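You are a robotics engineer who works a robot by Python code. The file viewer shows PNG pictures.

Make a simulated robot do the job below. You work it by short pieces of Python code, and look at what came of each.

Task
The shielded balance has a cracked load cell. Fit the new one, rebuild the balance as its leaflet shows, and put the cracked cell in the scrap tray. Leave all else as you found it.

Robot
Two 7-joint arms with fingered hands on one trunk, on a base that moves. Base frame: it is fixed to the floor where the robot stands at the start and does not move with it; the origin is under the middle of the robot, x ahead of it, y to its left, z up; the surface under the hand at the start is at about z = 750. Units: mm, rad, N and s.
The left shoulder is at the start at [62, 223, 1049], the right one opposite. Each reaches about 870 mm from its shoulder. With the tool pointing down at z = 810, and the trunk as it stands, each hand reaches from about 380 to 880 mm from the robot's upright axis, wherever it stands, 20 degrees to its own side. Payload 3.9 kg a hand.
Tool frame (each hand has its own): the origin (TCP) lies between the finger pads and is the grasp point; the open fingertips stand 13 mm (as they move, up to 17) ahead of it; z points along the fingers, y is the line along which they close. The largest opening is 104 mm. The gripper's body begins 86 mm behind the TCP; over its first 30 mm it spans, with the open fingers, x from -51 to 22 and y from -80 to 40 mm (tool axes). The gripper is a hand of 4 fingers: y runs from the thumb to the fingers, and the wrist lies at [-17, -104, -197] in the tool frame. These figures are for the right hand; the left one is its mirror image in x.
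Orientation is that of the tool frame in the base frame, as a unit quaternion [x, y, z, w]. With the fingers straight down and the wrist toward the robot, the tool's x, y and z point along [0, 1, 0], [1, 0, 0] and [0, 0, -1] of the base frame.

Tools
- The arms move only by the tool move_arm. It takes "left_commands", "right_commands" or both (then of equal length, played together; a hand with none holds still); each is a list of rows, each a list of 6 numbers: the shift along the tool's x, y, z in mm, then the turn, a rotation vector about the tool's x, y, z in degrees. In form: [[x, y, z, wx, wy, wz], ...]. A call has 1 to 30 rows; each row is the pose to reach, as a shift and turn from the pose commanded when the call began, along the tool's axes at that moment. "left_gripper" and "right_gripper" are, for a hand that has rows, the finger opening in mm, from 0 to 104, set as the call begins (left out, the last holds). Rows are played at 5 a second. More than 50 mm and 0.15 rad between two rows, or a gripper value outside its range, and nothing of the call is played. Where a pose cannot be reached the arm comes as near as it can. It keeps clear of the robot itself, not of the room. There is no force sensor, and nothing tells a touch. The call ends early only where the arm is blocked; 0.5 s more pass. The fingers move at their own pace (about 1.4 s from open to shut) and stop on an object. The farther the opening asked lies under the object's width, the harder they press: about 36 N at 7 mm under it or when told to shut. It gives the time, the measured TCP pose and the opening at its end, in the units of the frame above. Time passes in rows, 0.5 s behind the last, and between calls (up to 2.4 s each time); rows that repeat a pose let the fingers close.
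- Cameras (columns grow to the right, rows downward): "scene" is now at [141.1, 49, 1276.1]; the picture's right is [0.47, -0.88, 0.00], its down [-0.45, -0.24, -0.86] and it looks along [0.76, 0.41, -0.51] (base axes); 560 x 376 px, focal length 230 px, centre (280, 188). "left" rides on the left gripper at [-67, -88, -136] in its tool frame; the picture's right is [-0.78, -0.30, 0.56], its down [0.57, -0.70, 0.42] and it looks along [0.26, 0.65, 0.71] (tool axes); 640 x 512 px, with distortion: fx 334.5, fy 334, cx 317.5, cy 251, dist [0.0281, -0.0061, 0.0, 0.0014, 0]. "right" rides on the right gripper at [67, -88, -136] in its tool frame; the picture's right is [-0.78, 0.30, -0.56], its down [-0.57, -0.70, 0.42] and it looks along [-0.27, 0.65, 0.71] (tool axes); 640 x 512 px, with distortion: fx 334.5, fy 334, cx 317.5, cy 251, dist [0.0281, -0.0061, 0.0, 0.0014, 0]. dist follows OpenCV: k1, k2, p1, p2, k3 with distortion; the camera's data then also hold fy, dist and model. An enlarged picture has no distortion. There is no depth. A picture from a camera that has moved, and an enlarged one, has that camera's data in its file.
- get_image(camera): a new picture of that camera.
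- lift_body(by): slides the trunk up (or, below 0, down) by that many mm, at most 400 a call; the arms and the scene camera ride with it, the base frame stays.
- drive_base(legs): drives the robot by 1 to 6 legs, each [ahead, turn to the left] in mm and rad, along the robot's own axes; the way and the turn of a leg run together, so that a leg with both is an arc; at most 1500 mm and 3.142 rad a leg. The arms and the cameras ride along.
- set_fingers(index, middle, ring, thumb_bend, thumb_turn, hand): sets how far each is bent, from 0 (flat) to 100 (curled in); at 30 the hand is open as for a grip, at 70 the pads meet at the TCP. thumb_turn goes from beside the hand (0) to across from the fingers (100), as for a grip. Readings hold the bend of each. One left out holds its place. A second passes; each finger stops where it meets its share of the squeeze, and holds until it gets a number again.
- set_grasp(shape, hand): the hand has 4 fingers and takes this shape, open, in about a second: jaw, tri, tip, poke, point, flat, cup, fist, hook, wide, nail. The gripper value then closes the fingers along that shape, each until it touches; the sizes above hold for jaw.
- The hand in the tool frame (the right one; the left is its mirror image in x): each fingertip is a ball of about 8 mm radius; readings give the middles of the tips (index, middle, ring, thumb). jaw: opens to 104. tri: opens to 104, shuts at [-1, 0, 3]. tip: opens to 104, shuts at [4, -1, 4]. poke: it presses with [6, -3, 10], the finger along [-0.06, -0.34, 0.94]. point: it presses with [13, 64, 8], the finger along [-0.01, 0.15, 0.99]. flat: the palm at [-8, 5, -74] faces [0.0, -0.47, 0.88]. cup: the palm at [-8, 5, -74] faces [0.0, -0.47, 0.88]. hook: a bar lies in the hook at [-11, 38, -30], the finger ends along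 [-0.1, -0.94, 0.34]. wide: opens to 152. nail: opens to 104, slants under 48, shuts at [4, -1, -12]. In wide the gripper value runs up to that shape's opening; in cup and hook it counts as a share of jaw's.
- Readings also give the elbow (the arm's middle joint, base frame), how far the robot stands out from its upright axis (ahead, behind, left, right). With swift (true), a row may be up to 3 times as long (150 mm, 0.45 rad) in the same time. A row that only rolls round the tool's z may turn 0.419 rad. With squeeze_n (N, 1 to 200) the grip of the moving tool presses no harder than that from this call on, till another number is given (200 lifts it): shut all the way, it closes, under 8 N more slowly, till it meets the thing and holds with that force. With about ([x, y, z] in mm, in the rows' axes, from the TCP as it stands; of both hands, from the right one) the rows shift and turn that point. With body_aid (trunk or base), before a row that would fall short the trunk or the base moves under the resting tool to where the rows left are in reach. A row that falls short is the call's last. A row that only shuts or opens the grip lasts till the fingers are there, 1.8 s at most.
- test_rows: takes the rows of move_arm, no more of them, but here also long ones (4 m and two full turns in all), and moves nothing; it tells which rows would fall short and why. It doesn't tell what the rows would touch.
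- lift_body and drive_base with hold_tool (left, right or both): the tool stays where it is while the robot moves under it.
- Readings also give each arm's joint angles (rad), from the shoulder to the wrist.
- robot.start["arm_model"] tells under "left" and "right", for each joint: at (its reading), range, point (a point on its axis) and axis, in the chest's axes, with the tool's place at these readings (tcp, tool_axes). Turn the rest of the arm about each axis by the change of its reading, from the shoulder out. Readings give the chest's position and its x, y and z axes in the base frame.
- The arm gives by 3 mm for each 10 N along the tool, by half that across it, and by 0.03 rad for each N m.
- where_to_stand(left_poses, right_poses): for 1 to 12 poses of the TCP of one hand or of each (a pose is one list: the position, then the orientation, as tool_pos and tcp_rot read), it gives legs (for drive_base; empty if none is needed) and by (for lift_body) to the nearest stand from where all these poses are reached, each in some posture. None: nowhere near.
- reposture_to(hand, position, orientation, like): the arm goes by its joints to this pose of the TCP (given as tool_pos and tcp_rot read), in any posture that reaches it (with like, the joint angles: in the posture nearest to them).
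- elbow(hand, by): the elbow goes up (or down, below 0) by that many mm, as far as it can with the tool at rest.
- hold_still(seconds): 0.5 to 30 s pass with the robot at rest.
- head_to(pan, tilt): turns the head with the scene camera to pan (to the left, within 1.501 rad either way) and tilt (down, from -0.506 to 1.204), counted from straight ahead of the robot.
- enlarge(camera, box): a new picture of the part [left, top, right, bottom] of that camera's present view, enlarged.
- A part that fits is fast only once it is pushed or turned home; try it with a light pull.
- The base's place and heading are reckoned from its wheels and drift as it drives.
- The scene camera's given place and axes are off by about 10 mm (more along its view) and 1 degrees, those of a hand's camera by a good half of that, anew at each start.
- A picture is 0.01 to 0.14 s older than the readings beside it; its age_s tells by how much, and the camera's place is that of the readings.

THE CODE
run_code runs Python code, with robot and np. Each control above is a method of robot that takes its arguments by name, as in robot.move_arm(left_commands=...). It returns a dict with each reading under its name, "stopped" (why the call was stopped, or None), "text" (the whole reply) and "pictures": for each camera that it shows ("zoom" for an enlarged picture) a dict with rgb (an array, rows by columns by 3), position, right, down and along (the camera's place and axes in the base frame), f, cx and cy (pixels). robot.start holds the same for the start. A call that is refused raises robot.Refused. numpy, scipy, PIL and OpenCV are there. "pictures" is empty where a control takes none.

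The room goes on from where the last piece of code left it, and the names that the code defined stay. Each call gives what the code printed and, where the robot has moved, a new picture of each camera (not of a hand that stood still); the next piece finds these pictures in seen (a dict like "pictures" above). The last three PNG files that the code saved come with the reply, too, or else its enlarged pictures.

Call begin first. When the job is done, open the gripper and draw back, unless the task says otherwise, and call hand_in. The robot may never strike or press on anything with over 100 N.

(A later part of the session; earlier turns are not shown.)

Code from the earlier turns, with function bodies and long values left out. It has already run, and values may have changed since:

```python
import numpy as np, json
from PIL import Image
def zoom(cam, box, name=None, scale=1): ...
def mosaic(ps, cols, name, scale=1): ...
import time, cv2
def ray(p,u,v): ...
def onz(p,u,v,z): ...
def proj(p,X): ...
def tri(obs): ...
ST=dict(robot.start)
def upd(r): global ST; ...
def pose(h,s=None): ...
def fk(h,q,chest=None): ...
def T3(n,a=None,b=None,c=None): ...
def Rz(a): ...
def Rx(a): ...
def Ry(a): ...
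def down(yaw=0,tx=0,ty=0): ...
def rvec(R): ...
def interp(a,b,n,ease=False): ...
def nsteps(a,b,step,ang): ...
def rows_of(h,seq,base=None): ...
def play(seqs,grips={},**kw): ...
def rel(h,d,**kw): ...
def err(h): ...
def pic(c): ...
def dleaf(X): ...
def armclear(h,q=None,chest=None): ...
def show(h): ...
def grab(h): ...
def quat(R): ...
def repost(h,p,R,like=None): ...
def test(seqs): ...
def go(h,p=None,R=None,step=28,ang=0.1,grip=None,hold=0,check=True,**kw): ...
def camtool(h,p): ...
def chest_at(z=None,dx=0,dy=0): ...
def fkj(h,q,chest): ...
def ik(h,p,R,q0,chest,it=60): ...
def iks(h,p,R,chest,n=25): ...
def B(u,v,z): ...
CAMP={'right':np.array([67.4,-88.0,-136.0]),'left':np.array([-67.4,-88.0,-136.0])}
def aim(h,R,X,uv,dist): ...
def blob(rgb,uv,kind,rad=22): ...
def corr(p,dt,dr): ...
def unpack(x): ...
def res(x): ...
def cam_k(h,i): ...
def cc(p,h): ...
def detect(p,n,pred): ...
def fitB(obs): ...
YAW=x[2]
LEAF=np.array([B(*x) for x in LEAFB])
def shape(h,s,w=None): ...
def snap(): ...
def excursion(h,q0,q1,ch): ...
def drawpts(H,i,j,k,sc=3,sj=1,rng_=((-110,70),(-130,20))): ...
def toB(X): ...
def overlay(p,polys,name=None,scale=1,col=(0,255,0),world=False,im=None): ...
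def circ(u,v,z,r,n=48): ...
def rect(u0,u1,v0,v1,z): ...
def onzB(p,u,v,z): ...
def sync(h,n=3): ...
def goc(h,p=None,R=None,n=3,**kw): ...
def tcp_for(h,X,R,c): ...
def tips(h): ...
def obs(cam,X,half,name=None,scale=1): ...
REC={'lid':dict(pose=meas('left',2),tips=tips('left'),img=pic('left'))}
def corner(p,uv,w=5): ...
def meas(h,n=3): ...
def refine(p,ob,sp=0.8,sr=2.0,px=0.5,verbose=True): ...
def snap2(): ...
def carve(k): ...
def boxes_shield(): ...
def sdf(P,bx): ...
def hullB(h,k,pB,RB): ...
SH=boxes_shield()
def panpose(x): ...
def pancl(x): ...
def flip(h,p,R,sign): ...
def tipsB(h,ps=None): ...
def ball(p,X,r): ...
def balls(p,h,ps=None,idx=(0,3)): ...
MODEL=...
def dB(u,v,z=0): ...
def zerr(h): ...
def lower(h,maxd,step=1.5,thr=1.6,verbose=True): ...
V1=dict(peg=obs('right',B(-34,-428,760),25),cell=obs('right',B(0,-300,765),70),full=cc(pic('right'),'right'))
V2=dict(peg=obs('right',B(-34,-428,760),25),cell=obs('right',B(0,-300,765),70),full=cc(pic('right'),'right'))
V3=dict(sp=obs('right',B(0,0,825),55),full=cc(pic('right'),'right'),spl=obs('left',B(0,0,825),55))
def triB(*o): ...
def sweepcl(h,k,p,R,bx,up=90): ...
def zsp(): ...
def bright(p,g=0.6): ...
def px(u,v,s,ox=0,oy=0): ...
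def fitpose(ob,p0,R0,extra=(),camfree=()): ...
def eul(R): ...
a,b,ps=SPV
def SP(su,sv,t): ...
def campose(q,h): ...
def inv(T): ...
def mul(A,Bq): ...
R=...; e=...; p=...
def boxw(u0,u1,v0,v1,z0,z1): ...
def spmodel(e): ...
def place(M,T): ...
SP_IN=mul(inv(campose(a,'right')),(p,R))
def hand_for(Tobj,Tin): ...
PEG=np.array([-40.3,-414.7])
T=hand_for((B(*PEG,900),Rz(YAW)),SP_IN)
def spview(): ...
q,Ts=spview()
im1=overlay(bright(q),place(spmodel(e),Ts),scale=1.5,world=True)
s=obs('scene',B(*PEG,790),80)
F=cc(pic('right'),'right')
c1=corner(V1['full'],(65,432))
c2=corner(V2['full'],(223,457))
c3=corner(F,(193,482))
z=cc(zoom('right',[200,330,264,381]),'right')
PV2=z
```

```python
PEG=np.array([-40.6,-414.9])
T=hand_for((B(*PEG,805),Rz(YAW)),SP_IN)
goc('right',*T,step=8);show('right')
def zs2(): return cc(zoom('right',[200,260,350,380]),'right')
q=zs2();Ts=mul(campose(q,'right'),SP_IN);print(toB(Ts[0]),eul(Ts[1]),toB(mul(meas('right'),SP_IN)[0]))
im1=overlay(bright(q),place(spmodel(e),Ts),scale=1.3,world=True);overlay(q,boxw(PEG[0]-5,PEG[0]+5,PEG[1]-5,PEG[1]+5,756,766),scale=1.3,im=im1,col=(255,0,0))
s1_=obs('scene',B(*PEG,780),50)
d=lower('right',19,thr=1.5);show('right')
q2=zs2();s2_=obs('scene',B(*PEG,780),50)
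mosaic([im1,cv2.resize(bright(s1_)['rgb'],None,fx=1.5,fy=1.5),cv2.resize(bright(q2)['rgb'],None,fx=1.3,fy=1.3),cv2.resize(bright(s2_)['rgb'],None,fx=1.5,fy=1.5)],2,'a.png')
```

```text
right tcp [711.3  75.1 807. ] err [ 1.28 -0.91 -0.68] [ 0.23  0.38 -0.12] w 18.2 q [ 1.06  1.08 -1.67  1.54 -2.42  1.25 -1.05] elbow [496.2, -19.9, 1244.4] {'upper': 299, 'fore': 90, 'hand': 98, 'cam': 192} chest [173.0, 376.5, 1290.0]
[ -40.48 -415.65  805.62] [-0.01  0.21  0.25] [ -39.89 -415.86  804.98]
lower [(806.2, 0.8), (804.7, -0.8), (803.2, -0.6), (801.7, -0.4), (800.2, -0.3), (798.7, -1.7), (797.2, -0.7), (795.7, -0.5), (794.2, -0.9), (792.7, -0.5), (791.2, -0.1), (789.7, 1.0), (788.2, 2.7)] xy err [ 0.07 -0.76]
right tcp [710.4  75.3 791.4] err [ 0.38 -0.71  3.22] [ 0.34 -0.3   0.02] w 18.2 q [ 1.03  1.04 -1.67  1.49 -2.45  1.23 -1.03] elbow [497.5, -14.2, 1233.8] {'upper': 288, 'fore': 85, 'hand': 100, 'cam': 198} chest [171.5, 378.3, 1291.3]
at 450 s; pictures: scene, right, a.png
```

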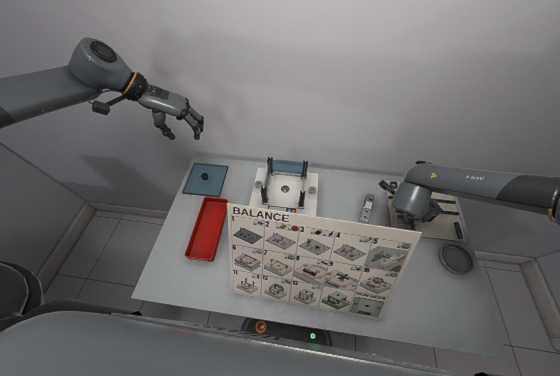

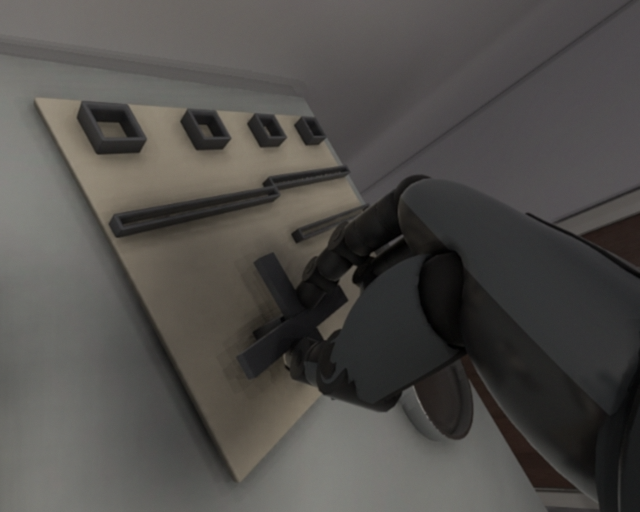

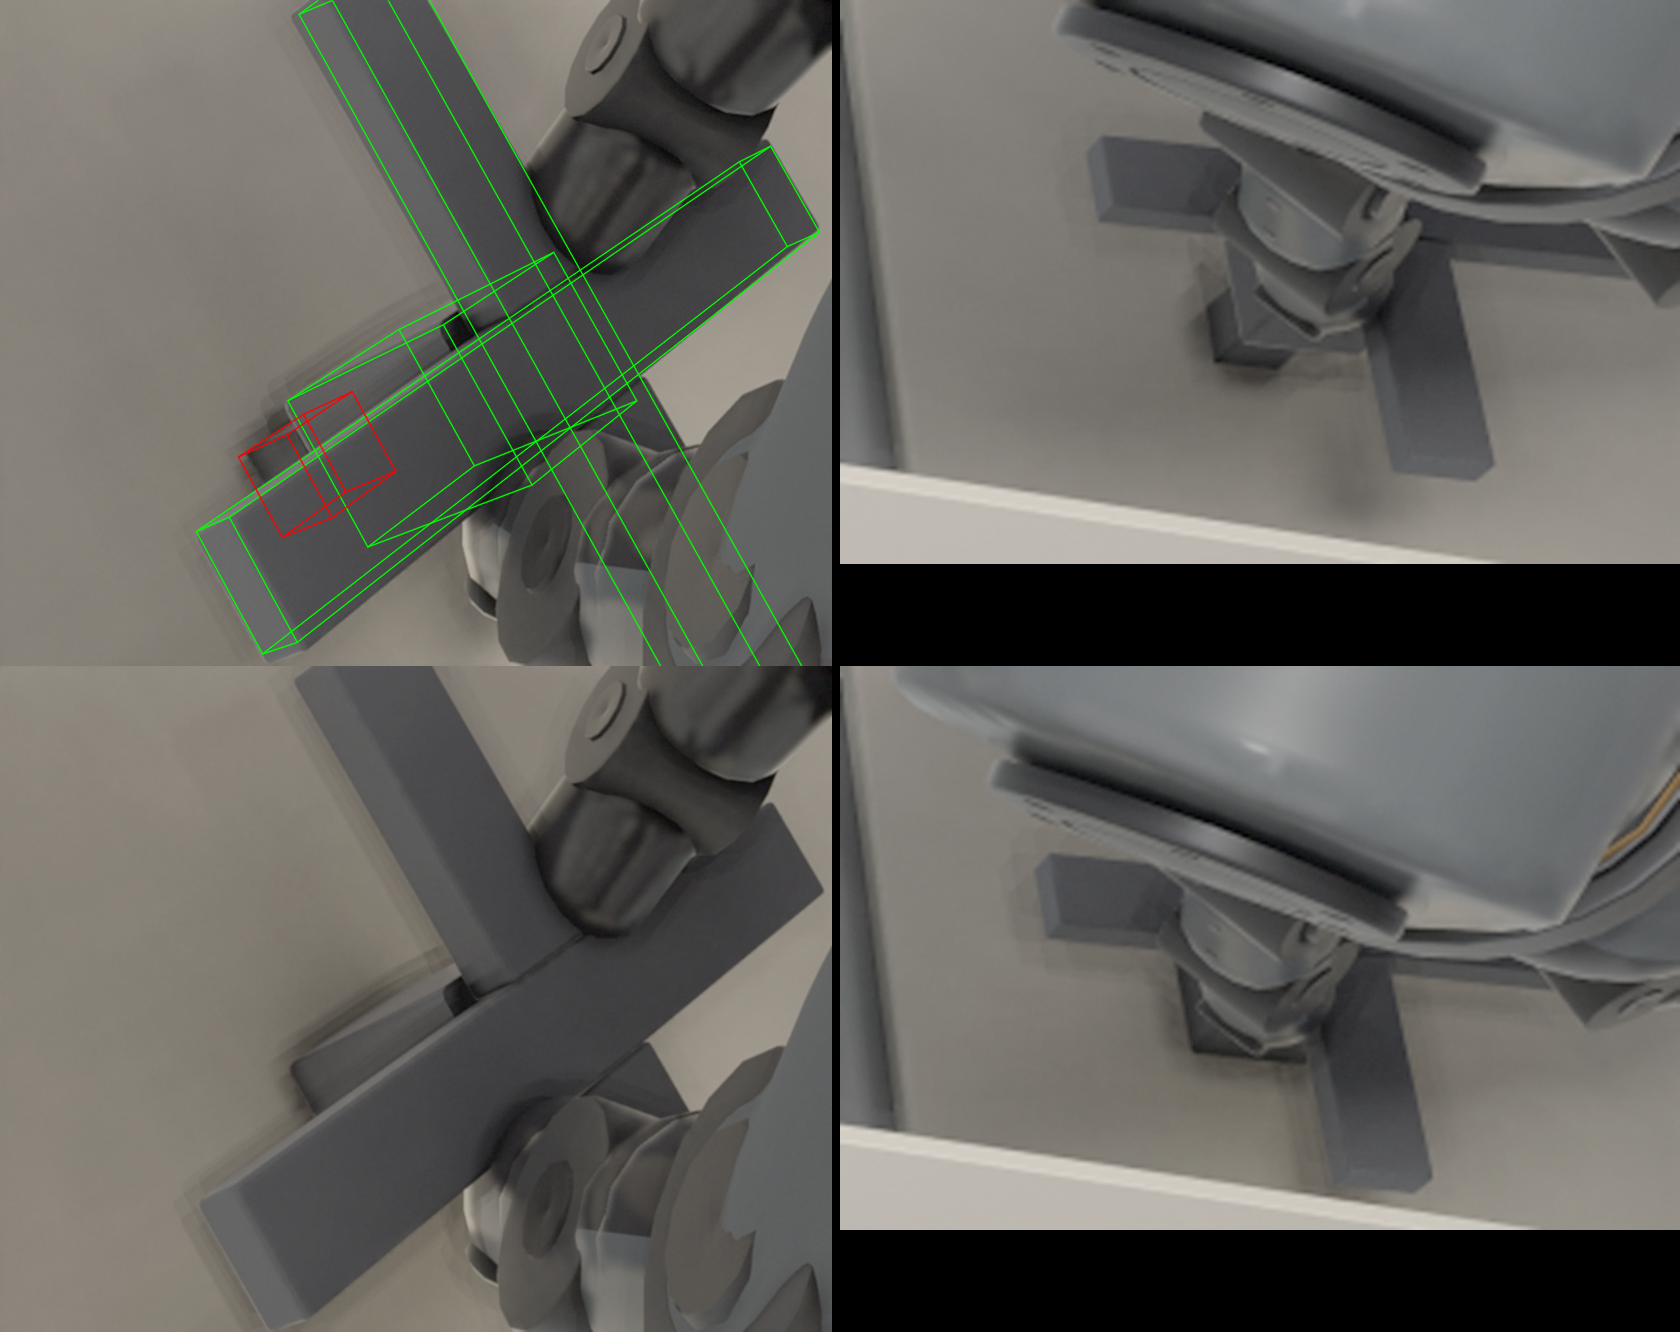

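```python
rel('right',(0,0,2.2),check=False);go('right',grip=36,hold=6,check=False)
REC['sp_park']=dict(pose=meas('right',3),z=zsp())
rel('right',(0,0,25),step=6);rel('right',(0,0,140))
CN=np.array([4.2,-1.2,3.0])
def nutpose(h,c,yaw,roll,tx):
    s=1 if h=='right' else -1
    R=down(s*yaw,tx,s*roll);return np.array(c,float)-R@(CN*[s,1,1]),R
for h,v in (('right',-90),('left',90)):
  s=1 if h=='right' else -1
  for roll in (20,28,35):
    for tx in (4,10):
        o=[]
        for yaw in range(-40,51,10):
            p,R=nutpose(h,(0,v,826.5),yaw,roll,tx);P=hullB(h,'tip38',p,R)
            o.append('%d/%d/%d'%(sdf(P,SH).min(),dleaf(B(*(p+R@np.array([-17*s,-104,-197]))))[0],dleaf(B(*(p+R@CAMP[h])))[0]))
        print(h,roll,tx,o,'low',P[:,2].min().round(1),'dz',(R@np.array([9.4*s,38,1.5]))[2].round(1))
```

```text
right 20 4 ['3/61/137', '9/65/128', '13/73/121', '18/85/116', '15/99/114', '10/117/113', '4/136/115', '0/157/119', '-1/178/125', '-3/200/133'] low 815.8 dz -0.8
right 20 10 ['5/77/148', '10/83/141', '15/93/135', '18/105/131', '13/120/129', '8/136/128', '2/155/129', '-1/174/132', '-2/194/136', '-3/213/142'] low 812.7 dz -4.8
right 28 4 ['4/47/124', '9/55/118', '14/67/115', '17/82/113', '15/100/114', '9/122/118', '5/145/123', '1/169/130', '-1/195/139', '-2/220/150'] low 816.3 dz 0.4
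right 28 10 ['5/60/135', '9/70/131', '14/83/129', '17/99/128', '14/118/129', '9/139/132', '5/162/137', '0/185/143', '-2/208/150', '-3/231/159'] low 813.2 dz -3.6
right 35 4 ['3/43/113', '8/52/110', '13/65/110', '17/82/111', '15/103/115', '9/127/122', '5/153/130', '1/181/140', '-1/208/152', '-2/236/164'] low 816.9 dz 1.5
right 35 10 ['5/50/124', '8/62/123', '13/77/123', '17/96/126', '14/118/130', '9/142/136', '5/168/144', '1/194/153', '-1/220/163', '-3/245/173'] low 813.7 dz -2.5
left 20 4 ['3/53/134', '9/57/125', '13/71/117', '18/90/112', '15/111/108', '10/133/107', '4/155/107', '0/176/111', '-1/196/118', '-3/215/128'] low 815.8 dz -0.8
left 20 10 ['5/69/145', '10/77/137', '15/91/131', '18/109/126', '13/128/123', '8/147/121', '2/167/122', '-1/186/123', '-2/203/128', '-3/220/134'] low 812.7 dz -4.8
left 28 4 ['4/40/120', '9/55/114', '14/78/109', '17/102/107', '15/127/107', '9/152/109', '5/176/115', '1/198/124', '-1/220/134', '-2/239/146'] low 816.3 dz 0.4
left 28 10 ['5/54/131', '9/72/126', '14/94/123', '17/117/122', '14/140/122', '9/163/124', '5/185/128', '0/206/135', '-2/225/143', '-3/243/152'] low 813.2 dz -3.6
left 35 4 ['3/40/109', '8/64/105', '13/90/103', '17/117/104', '15/143/107', '9/169/115', '5/194/125', '1/218/137', '-1/240/150', '-2/260/164'] low 816.9 dz 1.5
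left 35 10 ['5/52/119', '8/76/117', '13/102/116', '17/127/118', '14/153/122', '9/178/128', '5/201/137', '1/223/147', '-1/243/158', '-3/262/169'] low 813.7 dz -2.5
at 457 s; pictures: scene, right, 760_zoom.png
```

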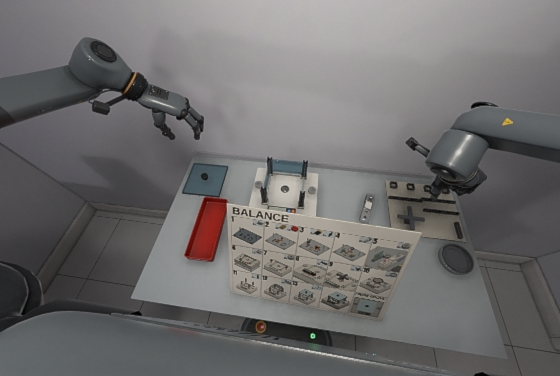

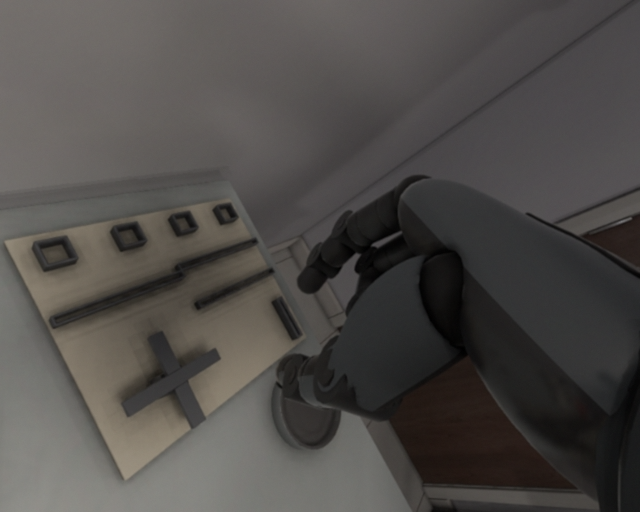

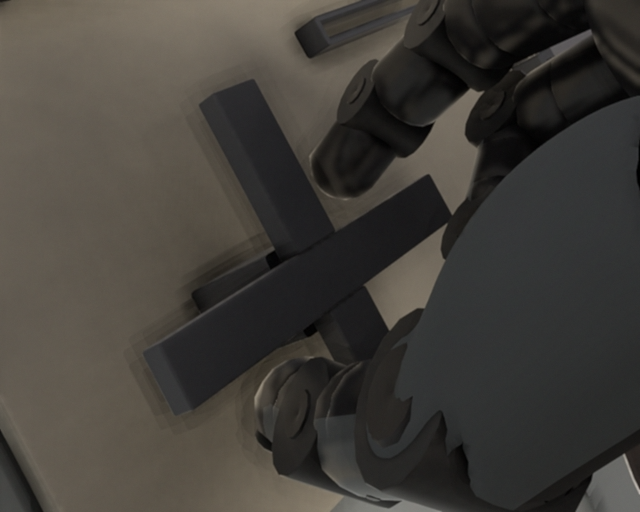

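```python
def nutT(h,c,yaw,roll=22,tx=7):
    p,R=nutpose(h,c,yaw,roll,tx);return B(*p),Rz(YAW)@R
go('right',grip=40,hold=2,check=False)
T=nutT('right',(0,-90,826.5),0)
go('right',B(0,-330,1010),down(YAW-20,5,10));show('right')
go('right',T[0]+dB(0,-20,130),T[1]);show('right')
goc('right',T[0]+dB(0,-5,45),T[1],step=15);show('right')
goc('right',T[0]+dB(0,0,18),T[1],step=8);show('right');print(tipsB('right')[[0,3]])
a=zsp();b=obs('left',B(-100,-130,950),170)
mosaic([overlay(bright(a),MODEL[1:]+balls(a,'right'),scale=1.3),overlay(b,[],scale=1.3)],2,'a.png')
```

```text
right tcp [ 745.2  164.8 1008.8] err [ 1.37 -2.63 -1.2 ] [ 0.04  0.14 -0.29] w 39.3 q [ 1.31  1.54 -1.55  1.89 -1.97  0.8  -1.87] elbow [425.3, -81.1, 1350.6] {'upper': 384, 'fore': 219, 'hand': 175, 'cam': 201} chest [172.4, 376.7, 1289.5]
right tcp [722.3 378.  957.1] err [ 1.34 -3.2  -0.45] [ 0.2   0.32 -0.26] w 39.3 q [ 1.28  1.08 -1.53  1.76 -2.01  0.65 -1.81] elbow [519.3, 0.3, 1294.1] {'upper': 319, 'fore': 172, 'hand': 153, 'cam': 160} chest [172.3, 378.9, 1285.6]
right tcp [721.1 395.  873.6] err [ 1.83 -1.11  1.05] [-0.01 -0.01  0.11] w 39.3 q [ 1.16  0.9  -1.55  1.59 -2.21  0.57 -1.71] elbow [532.7, 29.3, 1237.7] {'upper': 265, 'fore': 120, 'hand': 120, 'cam': 121} chest [172.1, 378.7, 1285.6]
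right tcp [718.4 401.6 846.1] err [-0.31  0.53  0.55] [-0.01 -0.01  0.11] w 39.3 q [ 1.11  0.84 -1.56  1.53 -2.27  0.55 -1.69] elbow [532.6, 43.7, 1221.4] {'upper': 243, 'fore': 106, 'hand': 109, 'cam': 117} chest [171.9, 378.7, 1285.6]
[[ 27.68 -84.72 842.87]
 [-27.22 -93.87 846.9 ]]
at 468 s; pictures: scene, right, a.png
```

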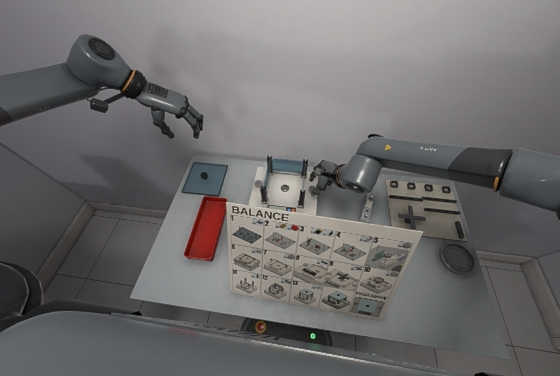

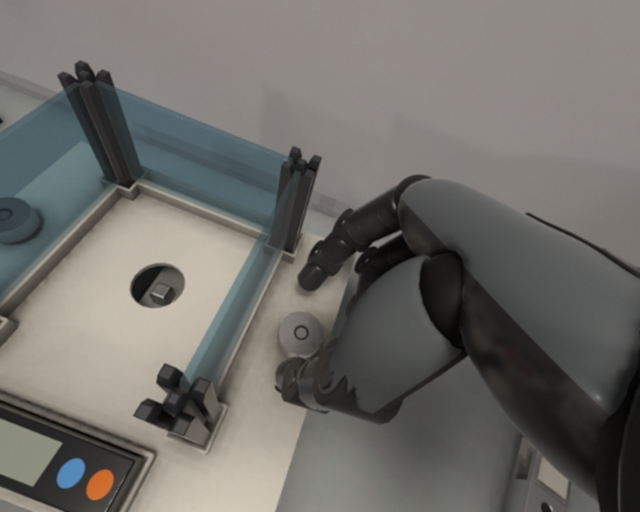

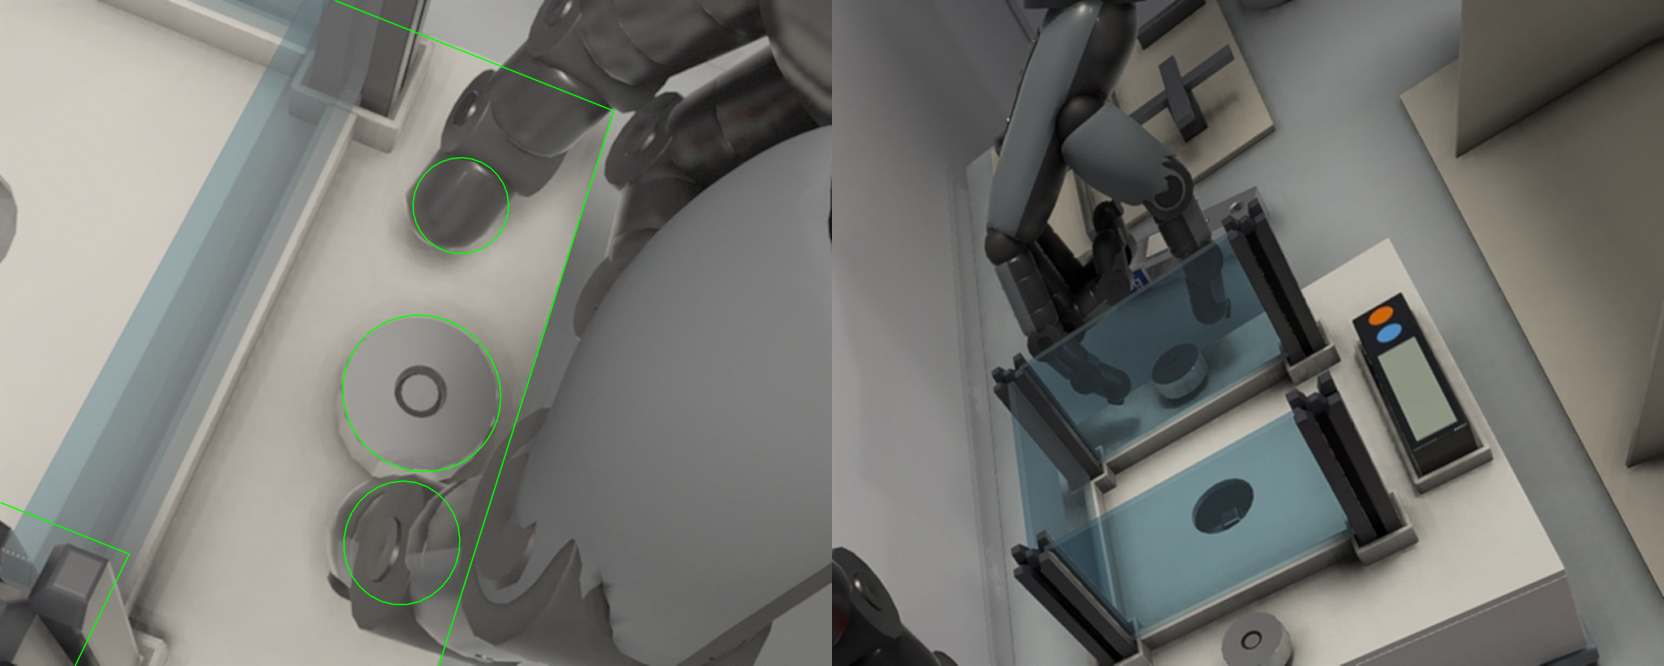

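```python
R=down(YAW-80,-22)
pl=B(-150,390,1080)-R@CAMP['left'];print(toB(pl))
go('left',pl+[0,0,40],R);show('left')
c=(0,-90,825.2)
T=nutT('right',c,-15,22,5)
goc('right',T[0]+[0,0,12],T[1],step=8);show('right')
b=obs('left',B(-150,-130,1020),130)
w=fk('right',ST['right_joint angles'])[2]
Image.fromarray(overlay(b,[LEAF[[0,1,2,3,0]],w[3:7]],scale=1.5,world=True)).save('a.png')
```

```text
[-60.61 271.18 986.87]
left tcp [ 616.5  757.6 1025.3] err [ 0.57 -0.37 -1.57] [-0.14  0.   -0.06] w 48.9 q [ 0.58  1.63 -1.13  1.53 -0.24  1.13  1.15] elbow [265.3, 895.0, 1299.6] {'upper': 397, 'fore': 381, 'hand': 201, 'cam': 301} chest [171.8, 379.0, 1285.6]
right tcp [717.6 402.1 837.5] err [ 0.24  1.35 -0.8 ] [ 0.24  0.15 -0.15] w 39.3 q [ 1.01  0.8  -1.44  1.62 -2.59  0.82 -1.29] elbow [523.0, 38.0, 1193.4] {'upper': 221, 'fore': 78, 'hand': 81, 'cam': 118} chest [172.0, 378.8, 1285.6]
at 471 s; pictures: scene, right, left, a.png
```

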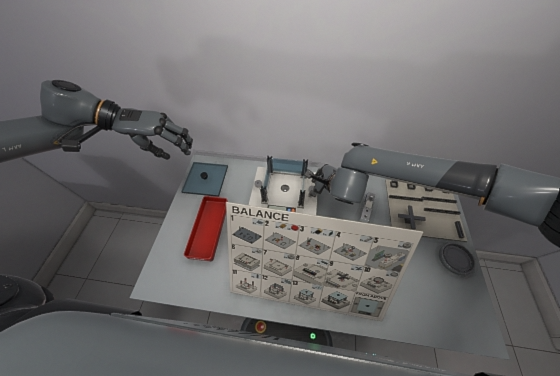

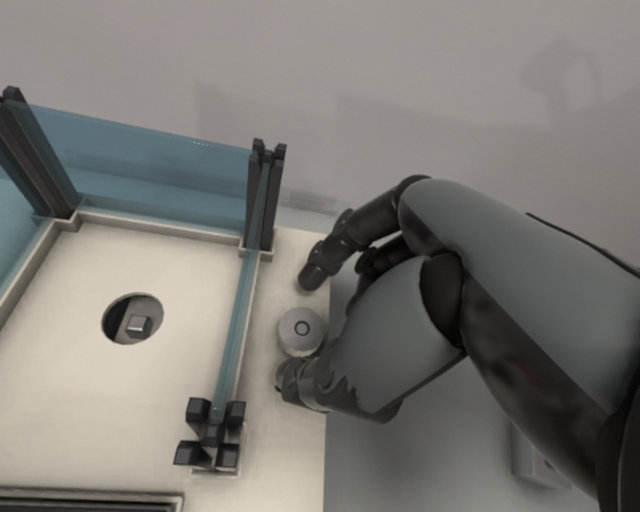

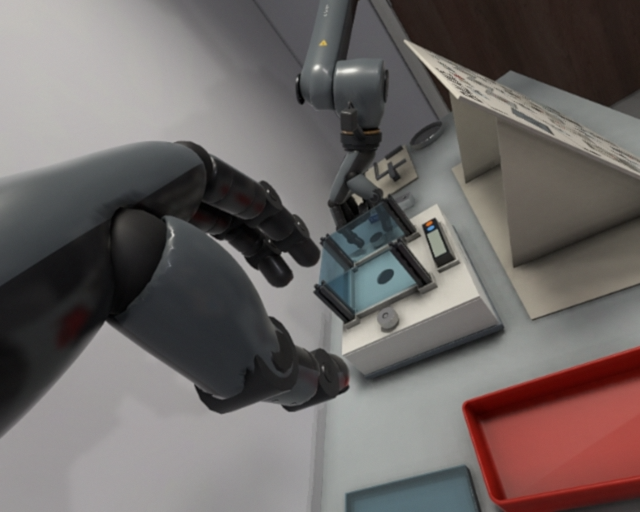

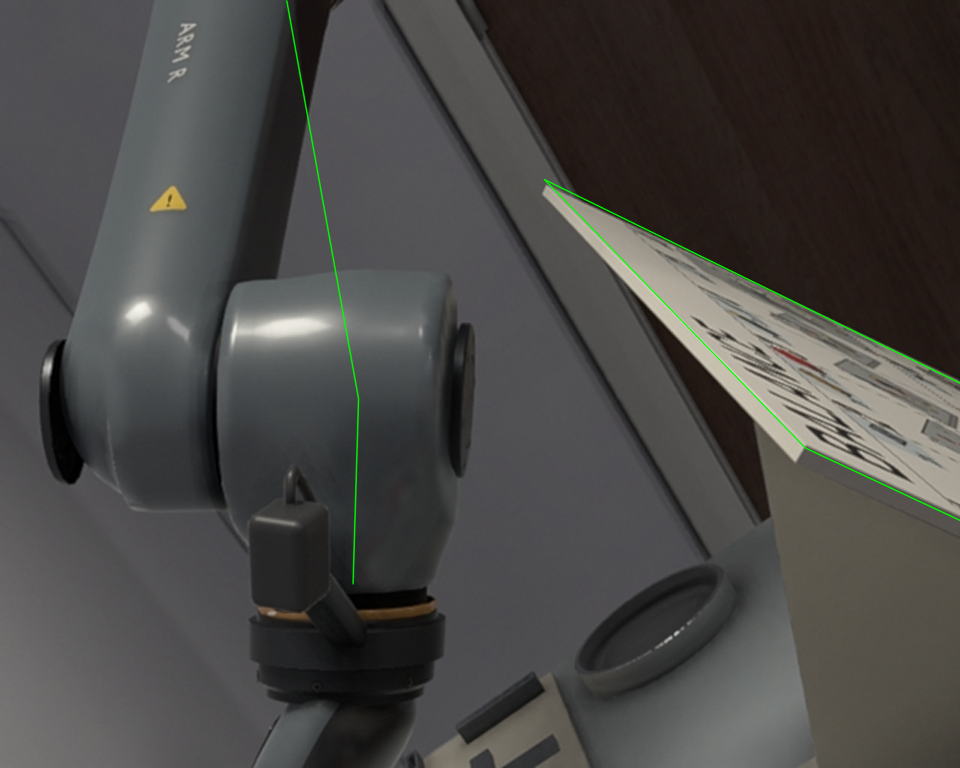

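```python
def armgeo(h,q=None,chest=None):
    t,R,pts,J=fkj(h,np.array(ST[h+'_joint angles'] if q is None else q),chest or chest_at())
    return t,R,pts,J[3:].T/300
t,R,pts,ax=armgeo('right');print('axis6 in B',ax[5]@Rz(YAW))
S6={'right':np.sign((ax[5]@Rz(YAW))[0])};S6['left']=-S6['right']
def armclear(h,q=None,chest=None):
    t,R,pts,ax=armgeo(h,q,chest);a=ax[5]*S6[h];w=pts[5]
    e1=np.cross(a,[0.1,0.2,1]);e1/=np.linalg.norm(e1);e2=np.cross(a,e1)
    ring=np.array([np.cos(s)*e1+np.sin(s)*e2 for s in np.linspace(0,6.28,16)])
    cyl=np.vstack([w+a*s+ring*r for s,r in((-37,25),(-30,43),(0,43),(35,43),(70,40),(100,25))])
    seg=lambda a,b:np.linspace(a,b,15)
    f0=pts[4]+(w-pts[4])*0.15
    return dict(wrist=dleaf(cyl).min().round(),fore=(min(dleaf(seg(w+a*65,f0)).min()-36,dleaf(seg(pts[3],f0)).min()-50)).round(),upper=(dleaf(seg(pts[1],pts[3])).min()-60).round(),hand=(dleaf(seg(w,pts[6]+(pts[6]-w))).min()-36).round(),cam=(dleaf(t+R@CAMP[h]+R@np.array([0,-8,-10])).min()-25).round())
show('right')
def znut(h): return cc(zoom(h,[250,280,350,360] if h=='right' else [275,270,375,350]),h)
def arc(h,c,y0,y1,dz=0,roll=22,tx=5,step=5,**kw):
    n=max(1,int(np.ceil(abs(y1-y0)/step)))
    seq=[nutT(h,np.array(c)+[0,0,dz*i/n],y0+(y1-y0)*i/n,roll,tx) for i in range(1,n+1)]
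    ok,t=test({h:seq});assert ok,t
    return play({h:seq},**kw)
T=nutT('right',c,-20,22,5);goc('right',*T,step=4);show('right');print(tipsB('right')[[0,3]])
i0=znut('right')
go('right',grip=5,hold=5,squeeze_n=25,check=False);print(ST['right_width'],tipsB('right')[[0,3]])
i1=znut('right')
arc('right',c,-20,0,step=3);show('right');print(tipsB('right')[[0,3]]);i2=znut('right')
arc('right',c,0,20,step=3);show('right');print(tipsB('right')[[0,3]]);i3=znut('right')
go('right',grip=40,hold=4,check=False);i4=znut('right')
arc('right',c,20,-20);i5=znut('right')
mosaic([bright(i) for i in(i0,i1,i2,i3,i4,i5)],3,'a.png')
```

```text
axis6 in B [-0.8   0.18 -0.57]
right tcp [717.6 402.1 837.5] err [ 0.24  1.35 -0.8 ] [ 0.24  0.15 -0.15] w 39.3 q [ 1.01  0.8  -1.44  1.62 -2.59  0.82 -1.29] elbow [523.0, 38.0, 1193.4] {'wrist': 36, 'fore': 70, 'upper': 161, 'hand': 45, 'cam': 84} chest [172.0, 378.8, 1285.6]
right tcp [717.1 402.3 828.2] err [0.19 1.57 1.9 ] [ 0.15 -0.12 -0.09] w 39.6 q [ 0.98  0.76 -1.42  1.61 -2.66  0.89 -1.2 ] elbow [519.6, 48.7, 1181.5] {'wrist': 27, 'fore': 57, 'upper': 147, 'hand': 38, 'cam': 87} chest [170.8, 378.2, 1285.4]
[[ 27.8  -93.74 825.48]
 [-26.5  -83.29 827.98]]
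19.9 [[ 17.6  -90.34 824.78]
 [-18.18 -87.18 826.56]]
right tcp [717.6 402.7 827. ] err [-1.07  1.63  0.7 ] [ 0.63  0.61 -0.29] w 19.6 q [ 1.08  0.81 -1.56  1.51 -2.38  0.53 -1.61] elbow [531.8, 43.5, 1210.6] {'wrist': 56, 'fore': 82, 'upper': 172, 'hand': 66, 'cam': 82} chest [170.8, 377.9, 1285.3]
[[ 16.38 -84.58 824.46]
 [-17.37 -93.13 825.93]]
right tcp [719.1 403.2 827.2] err [-1.12  1.2   0.9 ] [ 0.01  0.33 -0.29] w 19.3 q [ 1.15  0.78 -1.78  1.31 -1.41  0.22 -2.75] elbow [537.7, 55.8, 1225.2] {'wrist': 88, 'fore': 94, 'upper': 179, 'hand': 104, 'cam': 87} chest [170.9, 378.1, 1290.8]
[[ 14.01 -79.33 824.64]
 [-14.79 -98.9  826.05]]
at 484 s; pictures: scene, right, a.png
```

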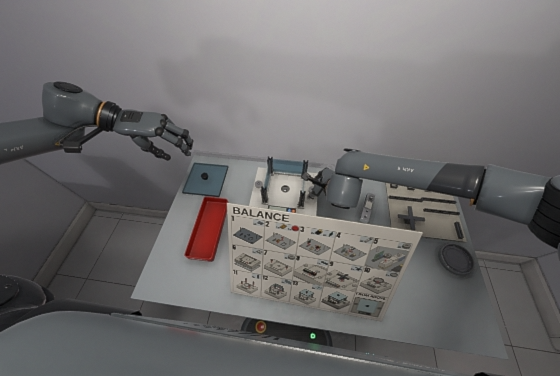

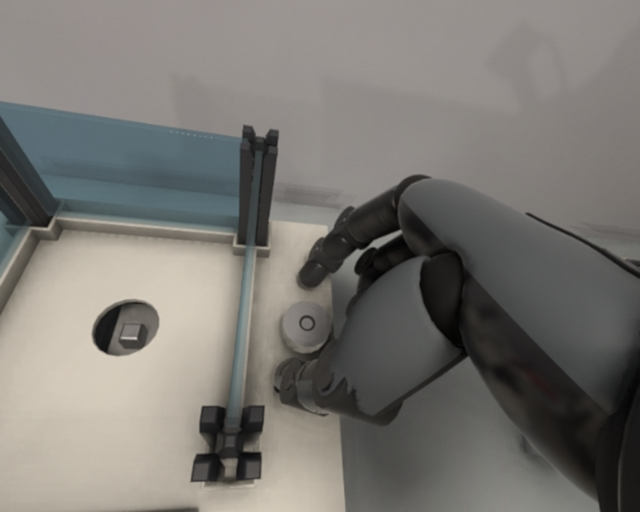

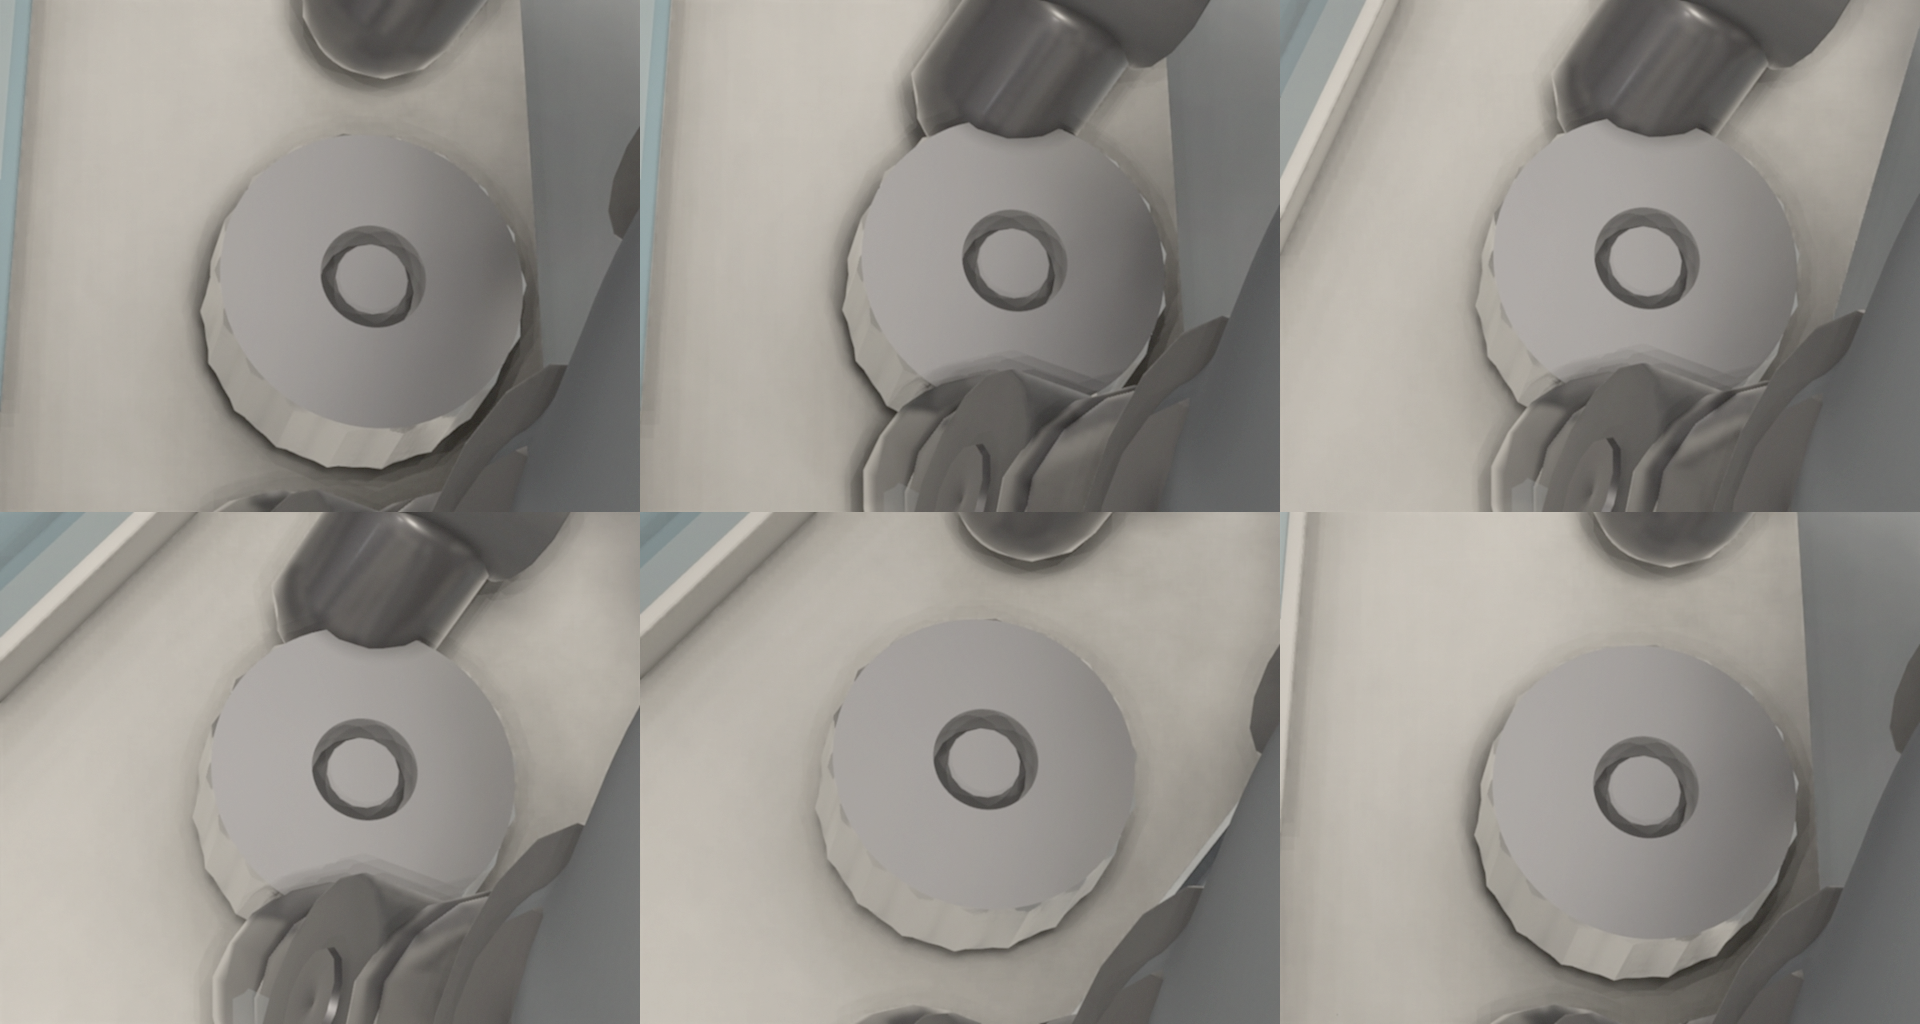

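```python
ims=[]
c=np.array([0.3,-90.6,825.2])
arc('right',c,-20,-26)
for k in range(3):
    go('right',grip=5,hold=4,squeeze_n=25,check=False)
    if k==0:
        ims.append(znut('right'));arc('right',c,-26,-21,step=3);ims.append(znut('right'));arc('right',c,-21,-16,step=3);ims.append(znut('right'));arc('right',c,-16,14,step=4)
    else: arc('right',c,-26,14,step=4)
    print(ST['right_width'],err('right')[0],np.array(ST['right_joint angles']))
    go('right',grip=38,hold=3,check=False)
    arc('right',c,14,-26);ims.append(znut('right'))
show('right')
mosaic([bright(i) for i in ims],3,'a.png')
```

```text
20.2 [ 1.05 -2.7   1.  ] [ 1.34  0.74 -1.98  1.35 -1.81  0.15 -2.06]
18.6 [-0.75 -0.9   0.4 ] [ 1.32  0.74 -1.96  1.35 -1.76  0.16 -2.13]
20.2 [ 0.85 -2.3   1.7 ] [ 1.32  0.75 -1.96  1.35 -1.77  0.17 -2.12]
right tcp [717.9 399.1 828.2] err [ 1.17 -1.08  1.9 ] [ 0.36  0.12 -0.07] w 39.0 q [ 0.99  0.73 -1.44  1.6  -2.68  0.96 -1.07] elbow [525.4, 57.6, 1187.2] {'wrist': 23, 'fore': 59, 'upper': 146, 'hand': 33, 'cam': 91} chest [171.9, 377.3, 1291.3]
at 511 s; pictures: scene, right, a.png
```

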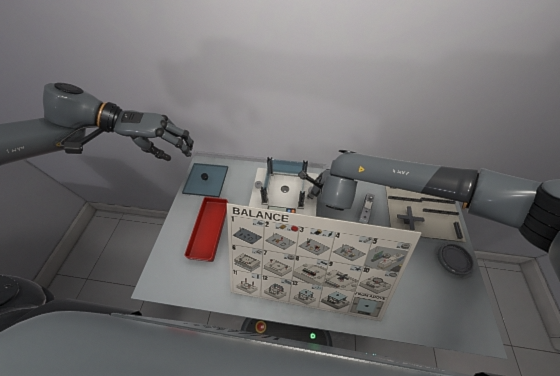

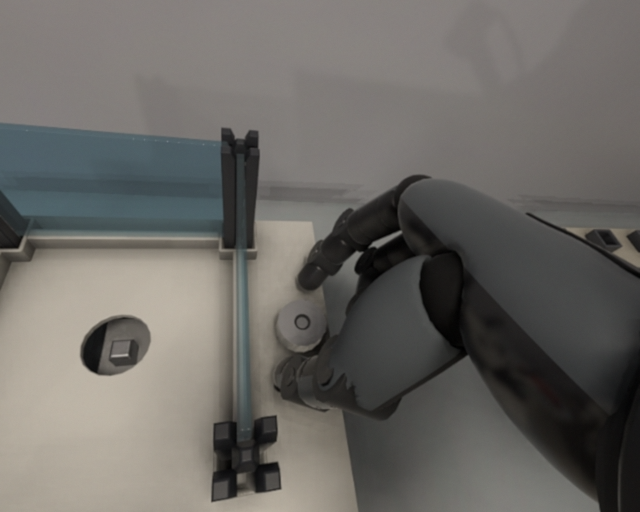

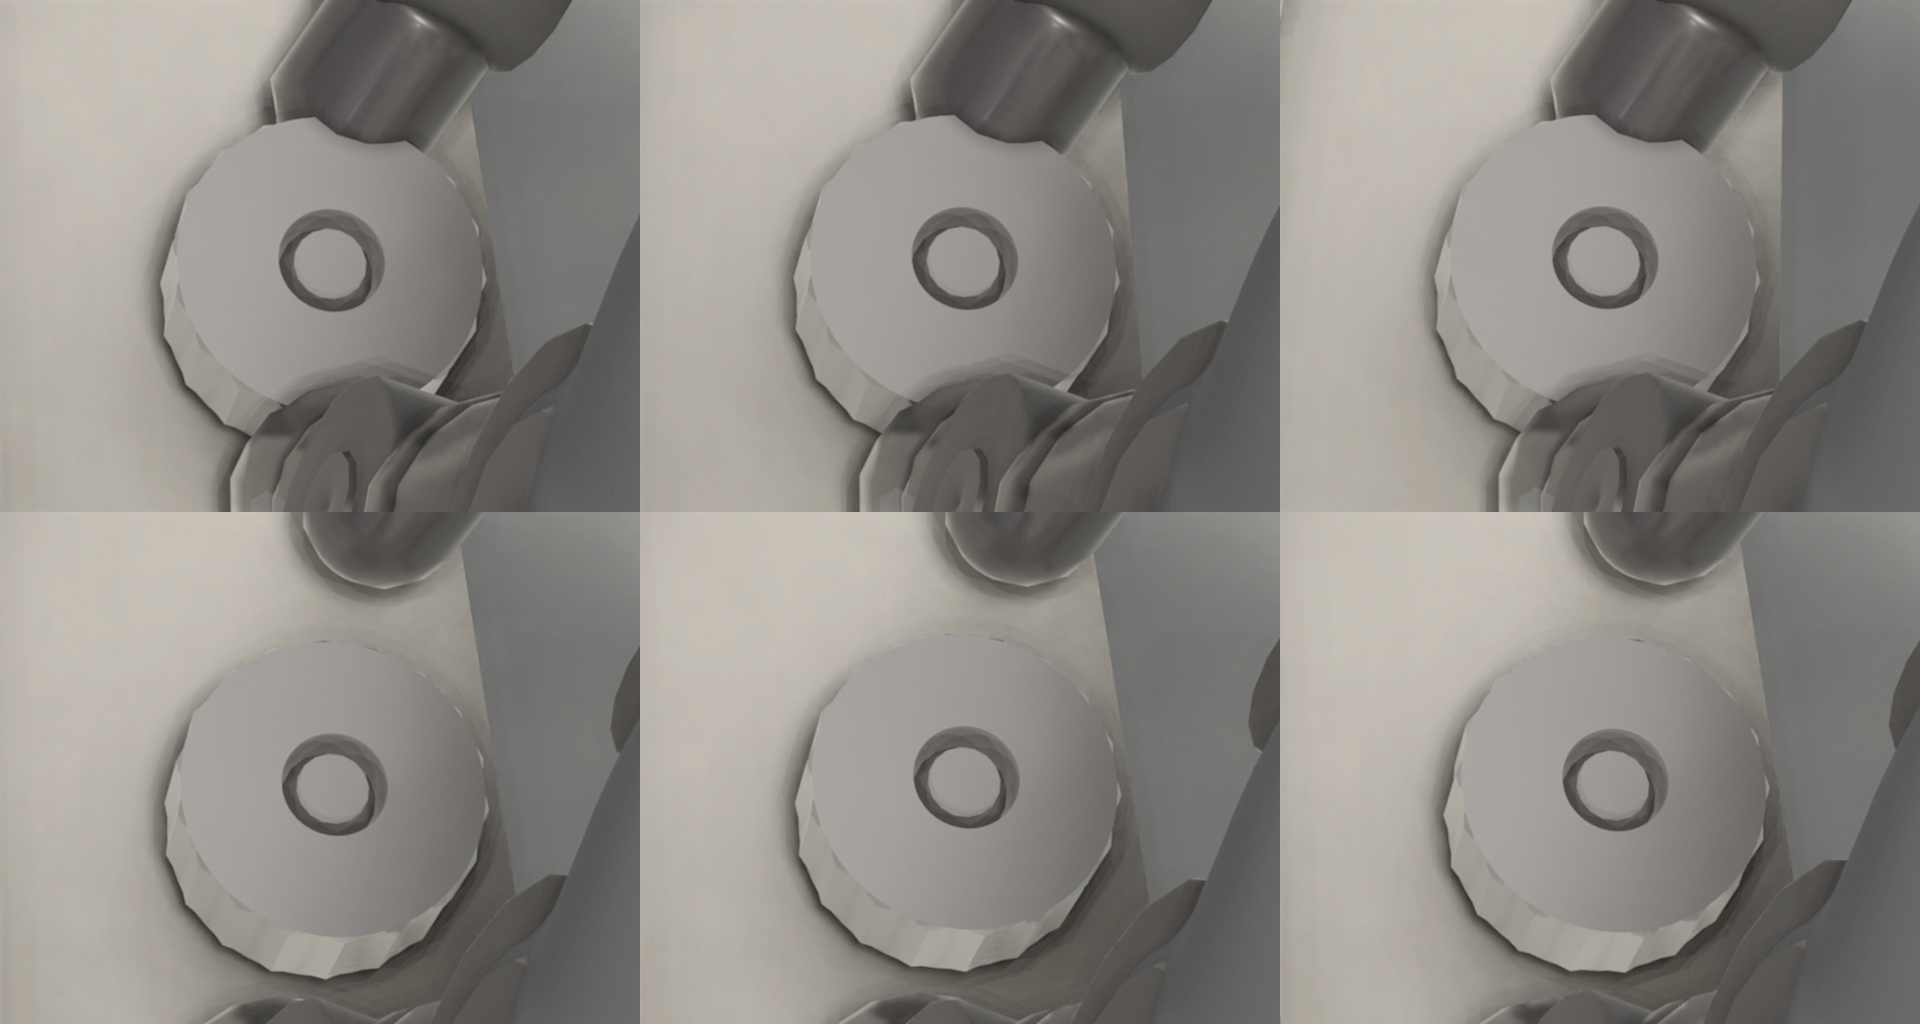

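```python
def ring(q):
    g=cv2.GaussianBlur(cv2.cvtColor(q['rgb'],cv2.COLOR_RGB2GRAY),(3,3),0).astype(float)
    best=None
    bgm=cv2.medianBlur(g.astype(np.uint8),91).astype(float)
    m=((g<0.8*bgm)).astype(np.uint8)
    cs,hi=cv2.findContours(m,cv2.RETR_CCOMP,cv2.CHAIN_APPROX_NONE)
    for i,cn in enumerate(cs):
        if hi[0][i][3]>=0 and cv2.contourArea(cn)>1200:
            o=cs[hi[0][i][3]]
            if cv2.contourArea(o)<25000: return cv2.fitEllipse(o),cv2.fitEllipse(cn)
    return None
def rise(q,v,ztop=829.5):
    r=ring(q)
    if r is None: return None
    S=onzB(q,*r[1][0],ztop);o,d=ray(q,*r[0][0]);o=toB(o);d=d@Rz(YAW);t=((S-o)[:2]@d[:2])/(d[:2]@d[:2])
    return (o+t*d)[2]-ztop,S[:2]
for q in [i0,i5]+ims[3:]: print(rise(q,-90))
def stroke(h,c,y0,y1,sq=25,dz=0,op=38,**kw):
    go(h,grip=5,hold=4,squeeze_n=sq,check=False);w=ST[h+'_width']
    arc(h,c,y0,y1,dz=dz,step=4,**kw);e_=err(h)[0]
    go(h,grip=op,hold=3,check=False)
    arc(h,np.array(c)+[0,0,dz],y1,y0,step=6,**kw);q=znut(h)
    return q,w,e_
NS={'R':4}
ims=[]
for k in range(9):
    q,w,e_=stroke('right',c,-26,14);NS['R']+=1;ims.append(q);print(NS['R'],w,e_,rise(q,-90),armclear('right')['wrist'])
mosaic([bright(i) for i in ims[2::3]],3,'a.png')
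```

```text
(np.float64(0.4634737061571741), array([ -1.44, -91.4 ]))
(np.float64(0.6084932347293943), array([ -0.9 , -90.67]))
(np.float64(0.7613515037887737), array([ -1.32, -90.04]))
(np.float64(0.881669010358678), array([ -0.69, -90.51]))
(np.float64(0.9947185163632639), array([ -3.07, -90.74]))
5 20.0 [-0.85 -0.9   0.8 ] (np.float64(1.134776643109035), array([ -0.53, -89.5 ])) 23.0
6 20.8 [-0.85 -0.9   0.5 ] (np.float64(1.1617510555420267), array([ -1.5 , -91.07])) 24.0
7 21.4 [-0.05 -2.1   0.6 ] (np.float64(1.2554169678458038), array([ -1.55, -90.97])) 23.0
8 20.7 [-2.35  1.1   0.8 ] (np.float64(1.2599307232579804), array([ -0.51, -91.53])) 21.0
9 21.4 [-1.75  0.5   1.3 ] (np.float64(1.4265522729676832), array([ -0.76, -90.86])) 23.0
10 20.5 [ 0.45 -3.1   0.3 ] (np.float64(1.35768582886476), array([ -2.16, -88.82])) 23.0
11 21.1 [-0.35  0.8   1.3 ] (np.float64(1.3910705573812265), array([ -1.66, -89.72])) 24.0
12 20.0 [0.75 0.3  0.4 ] (np.float64(1.4562357993405612), array([ -0.69, -91.54])) 25.0
13 19.9 [-1.15 -1.    0.9 ] (np.float64(1.5884079519713623), array([  0.57, -91.82])) 24.0
at 584 s; pictures: scene, a.png
```

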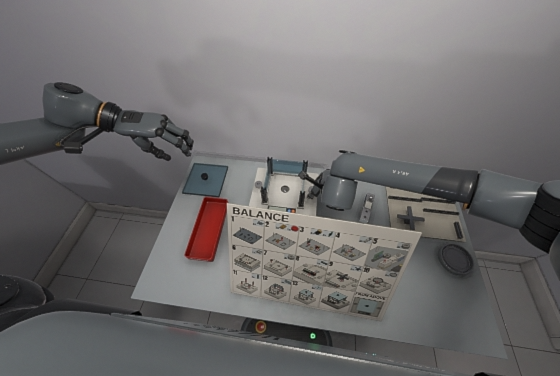

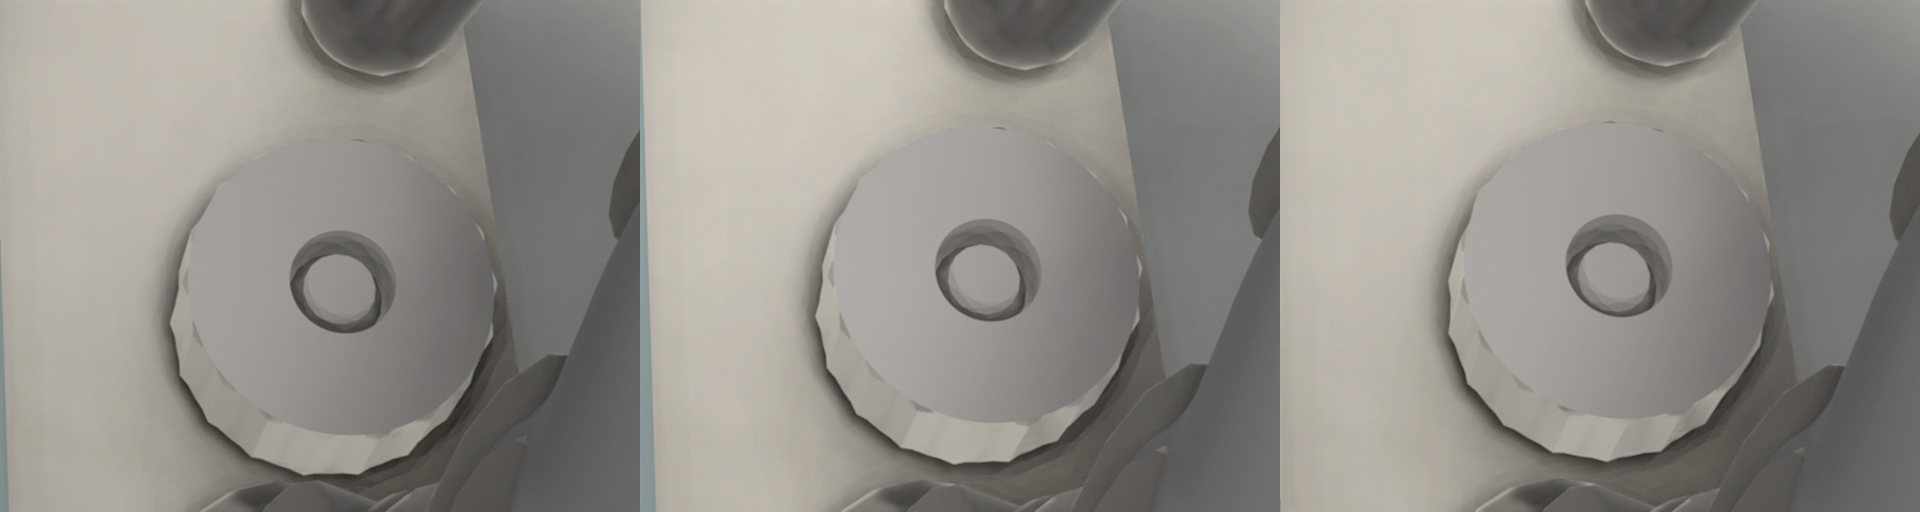

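```python
def pulltest(h,d=3.5,sq=15,op=38):
    go(h,grip=5,hold=4,squeeze_n=sq,check=False);a=znut(h);e0=zerr(h)
    rel(h,(0,0,d),step=1,check=False);b=znut(h);e1=zerr(h)
    print('pull: z err',((e1[0]+e1[1]-e0[0]-e0[1])/2)[2].round(1),rise(a,0),rise(b,0))
    return a,b
t0=time.time()
arc('right',c,-26,-8)
a,b=pulltest('right')
mosaic([bright(a),bright(b)],2,'a.png'); print(time.time()-t0)
```

```text
pull: z err -3.6 (np.float64(1.7231288152727302), array([ -0.42, -90.12])) (np.float64(1.7413884087206952), array([ -0.42, -90.17]))
14.445836782455444
at 589 s; pictures: scene, right, a.png
```

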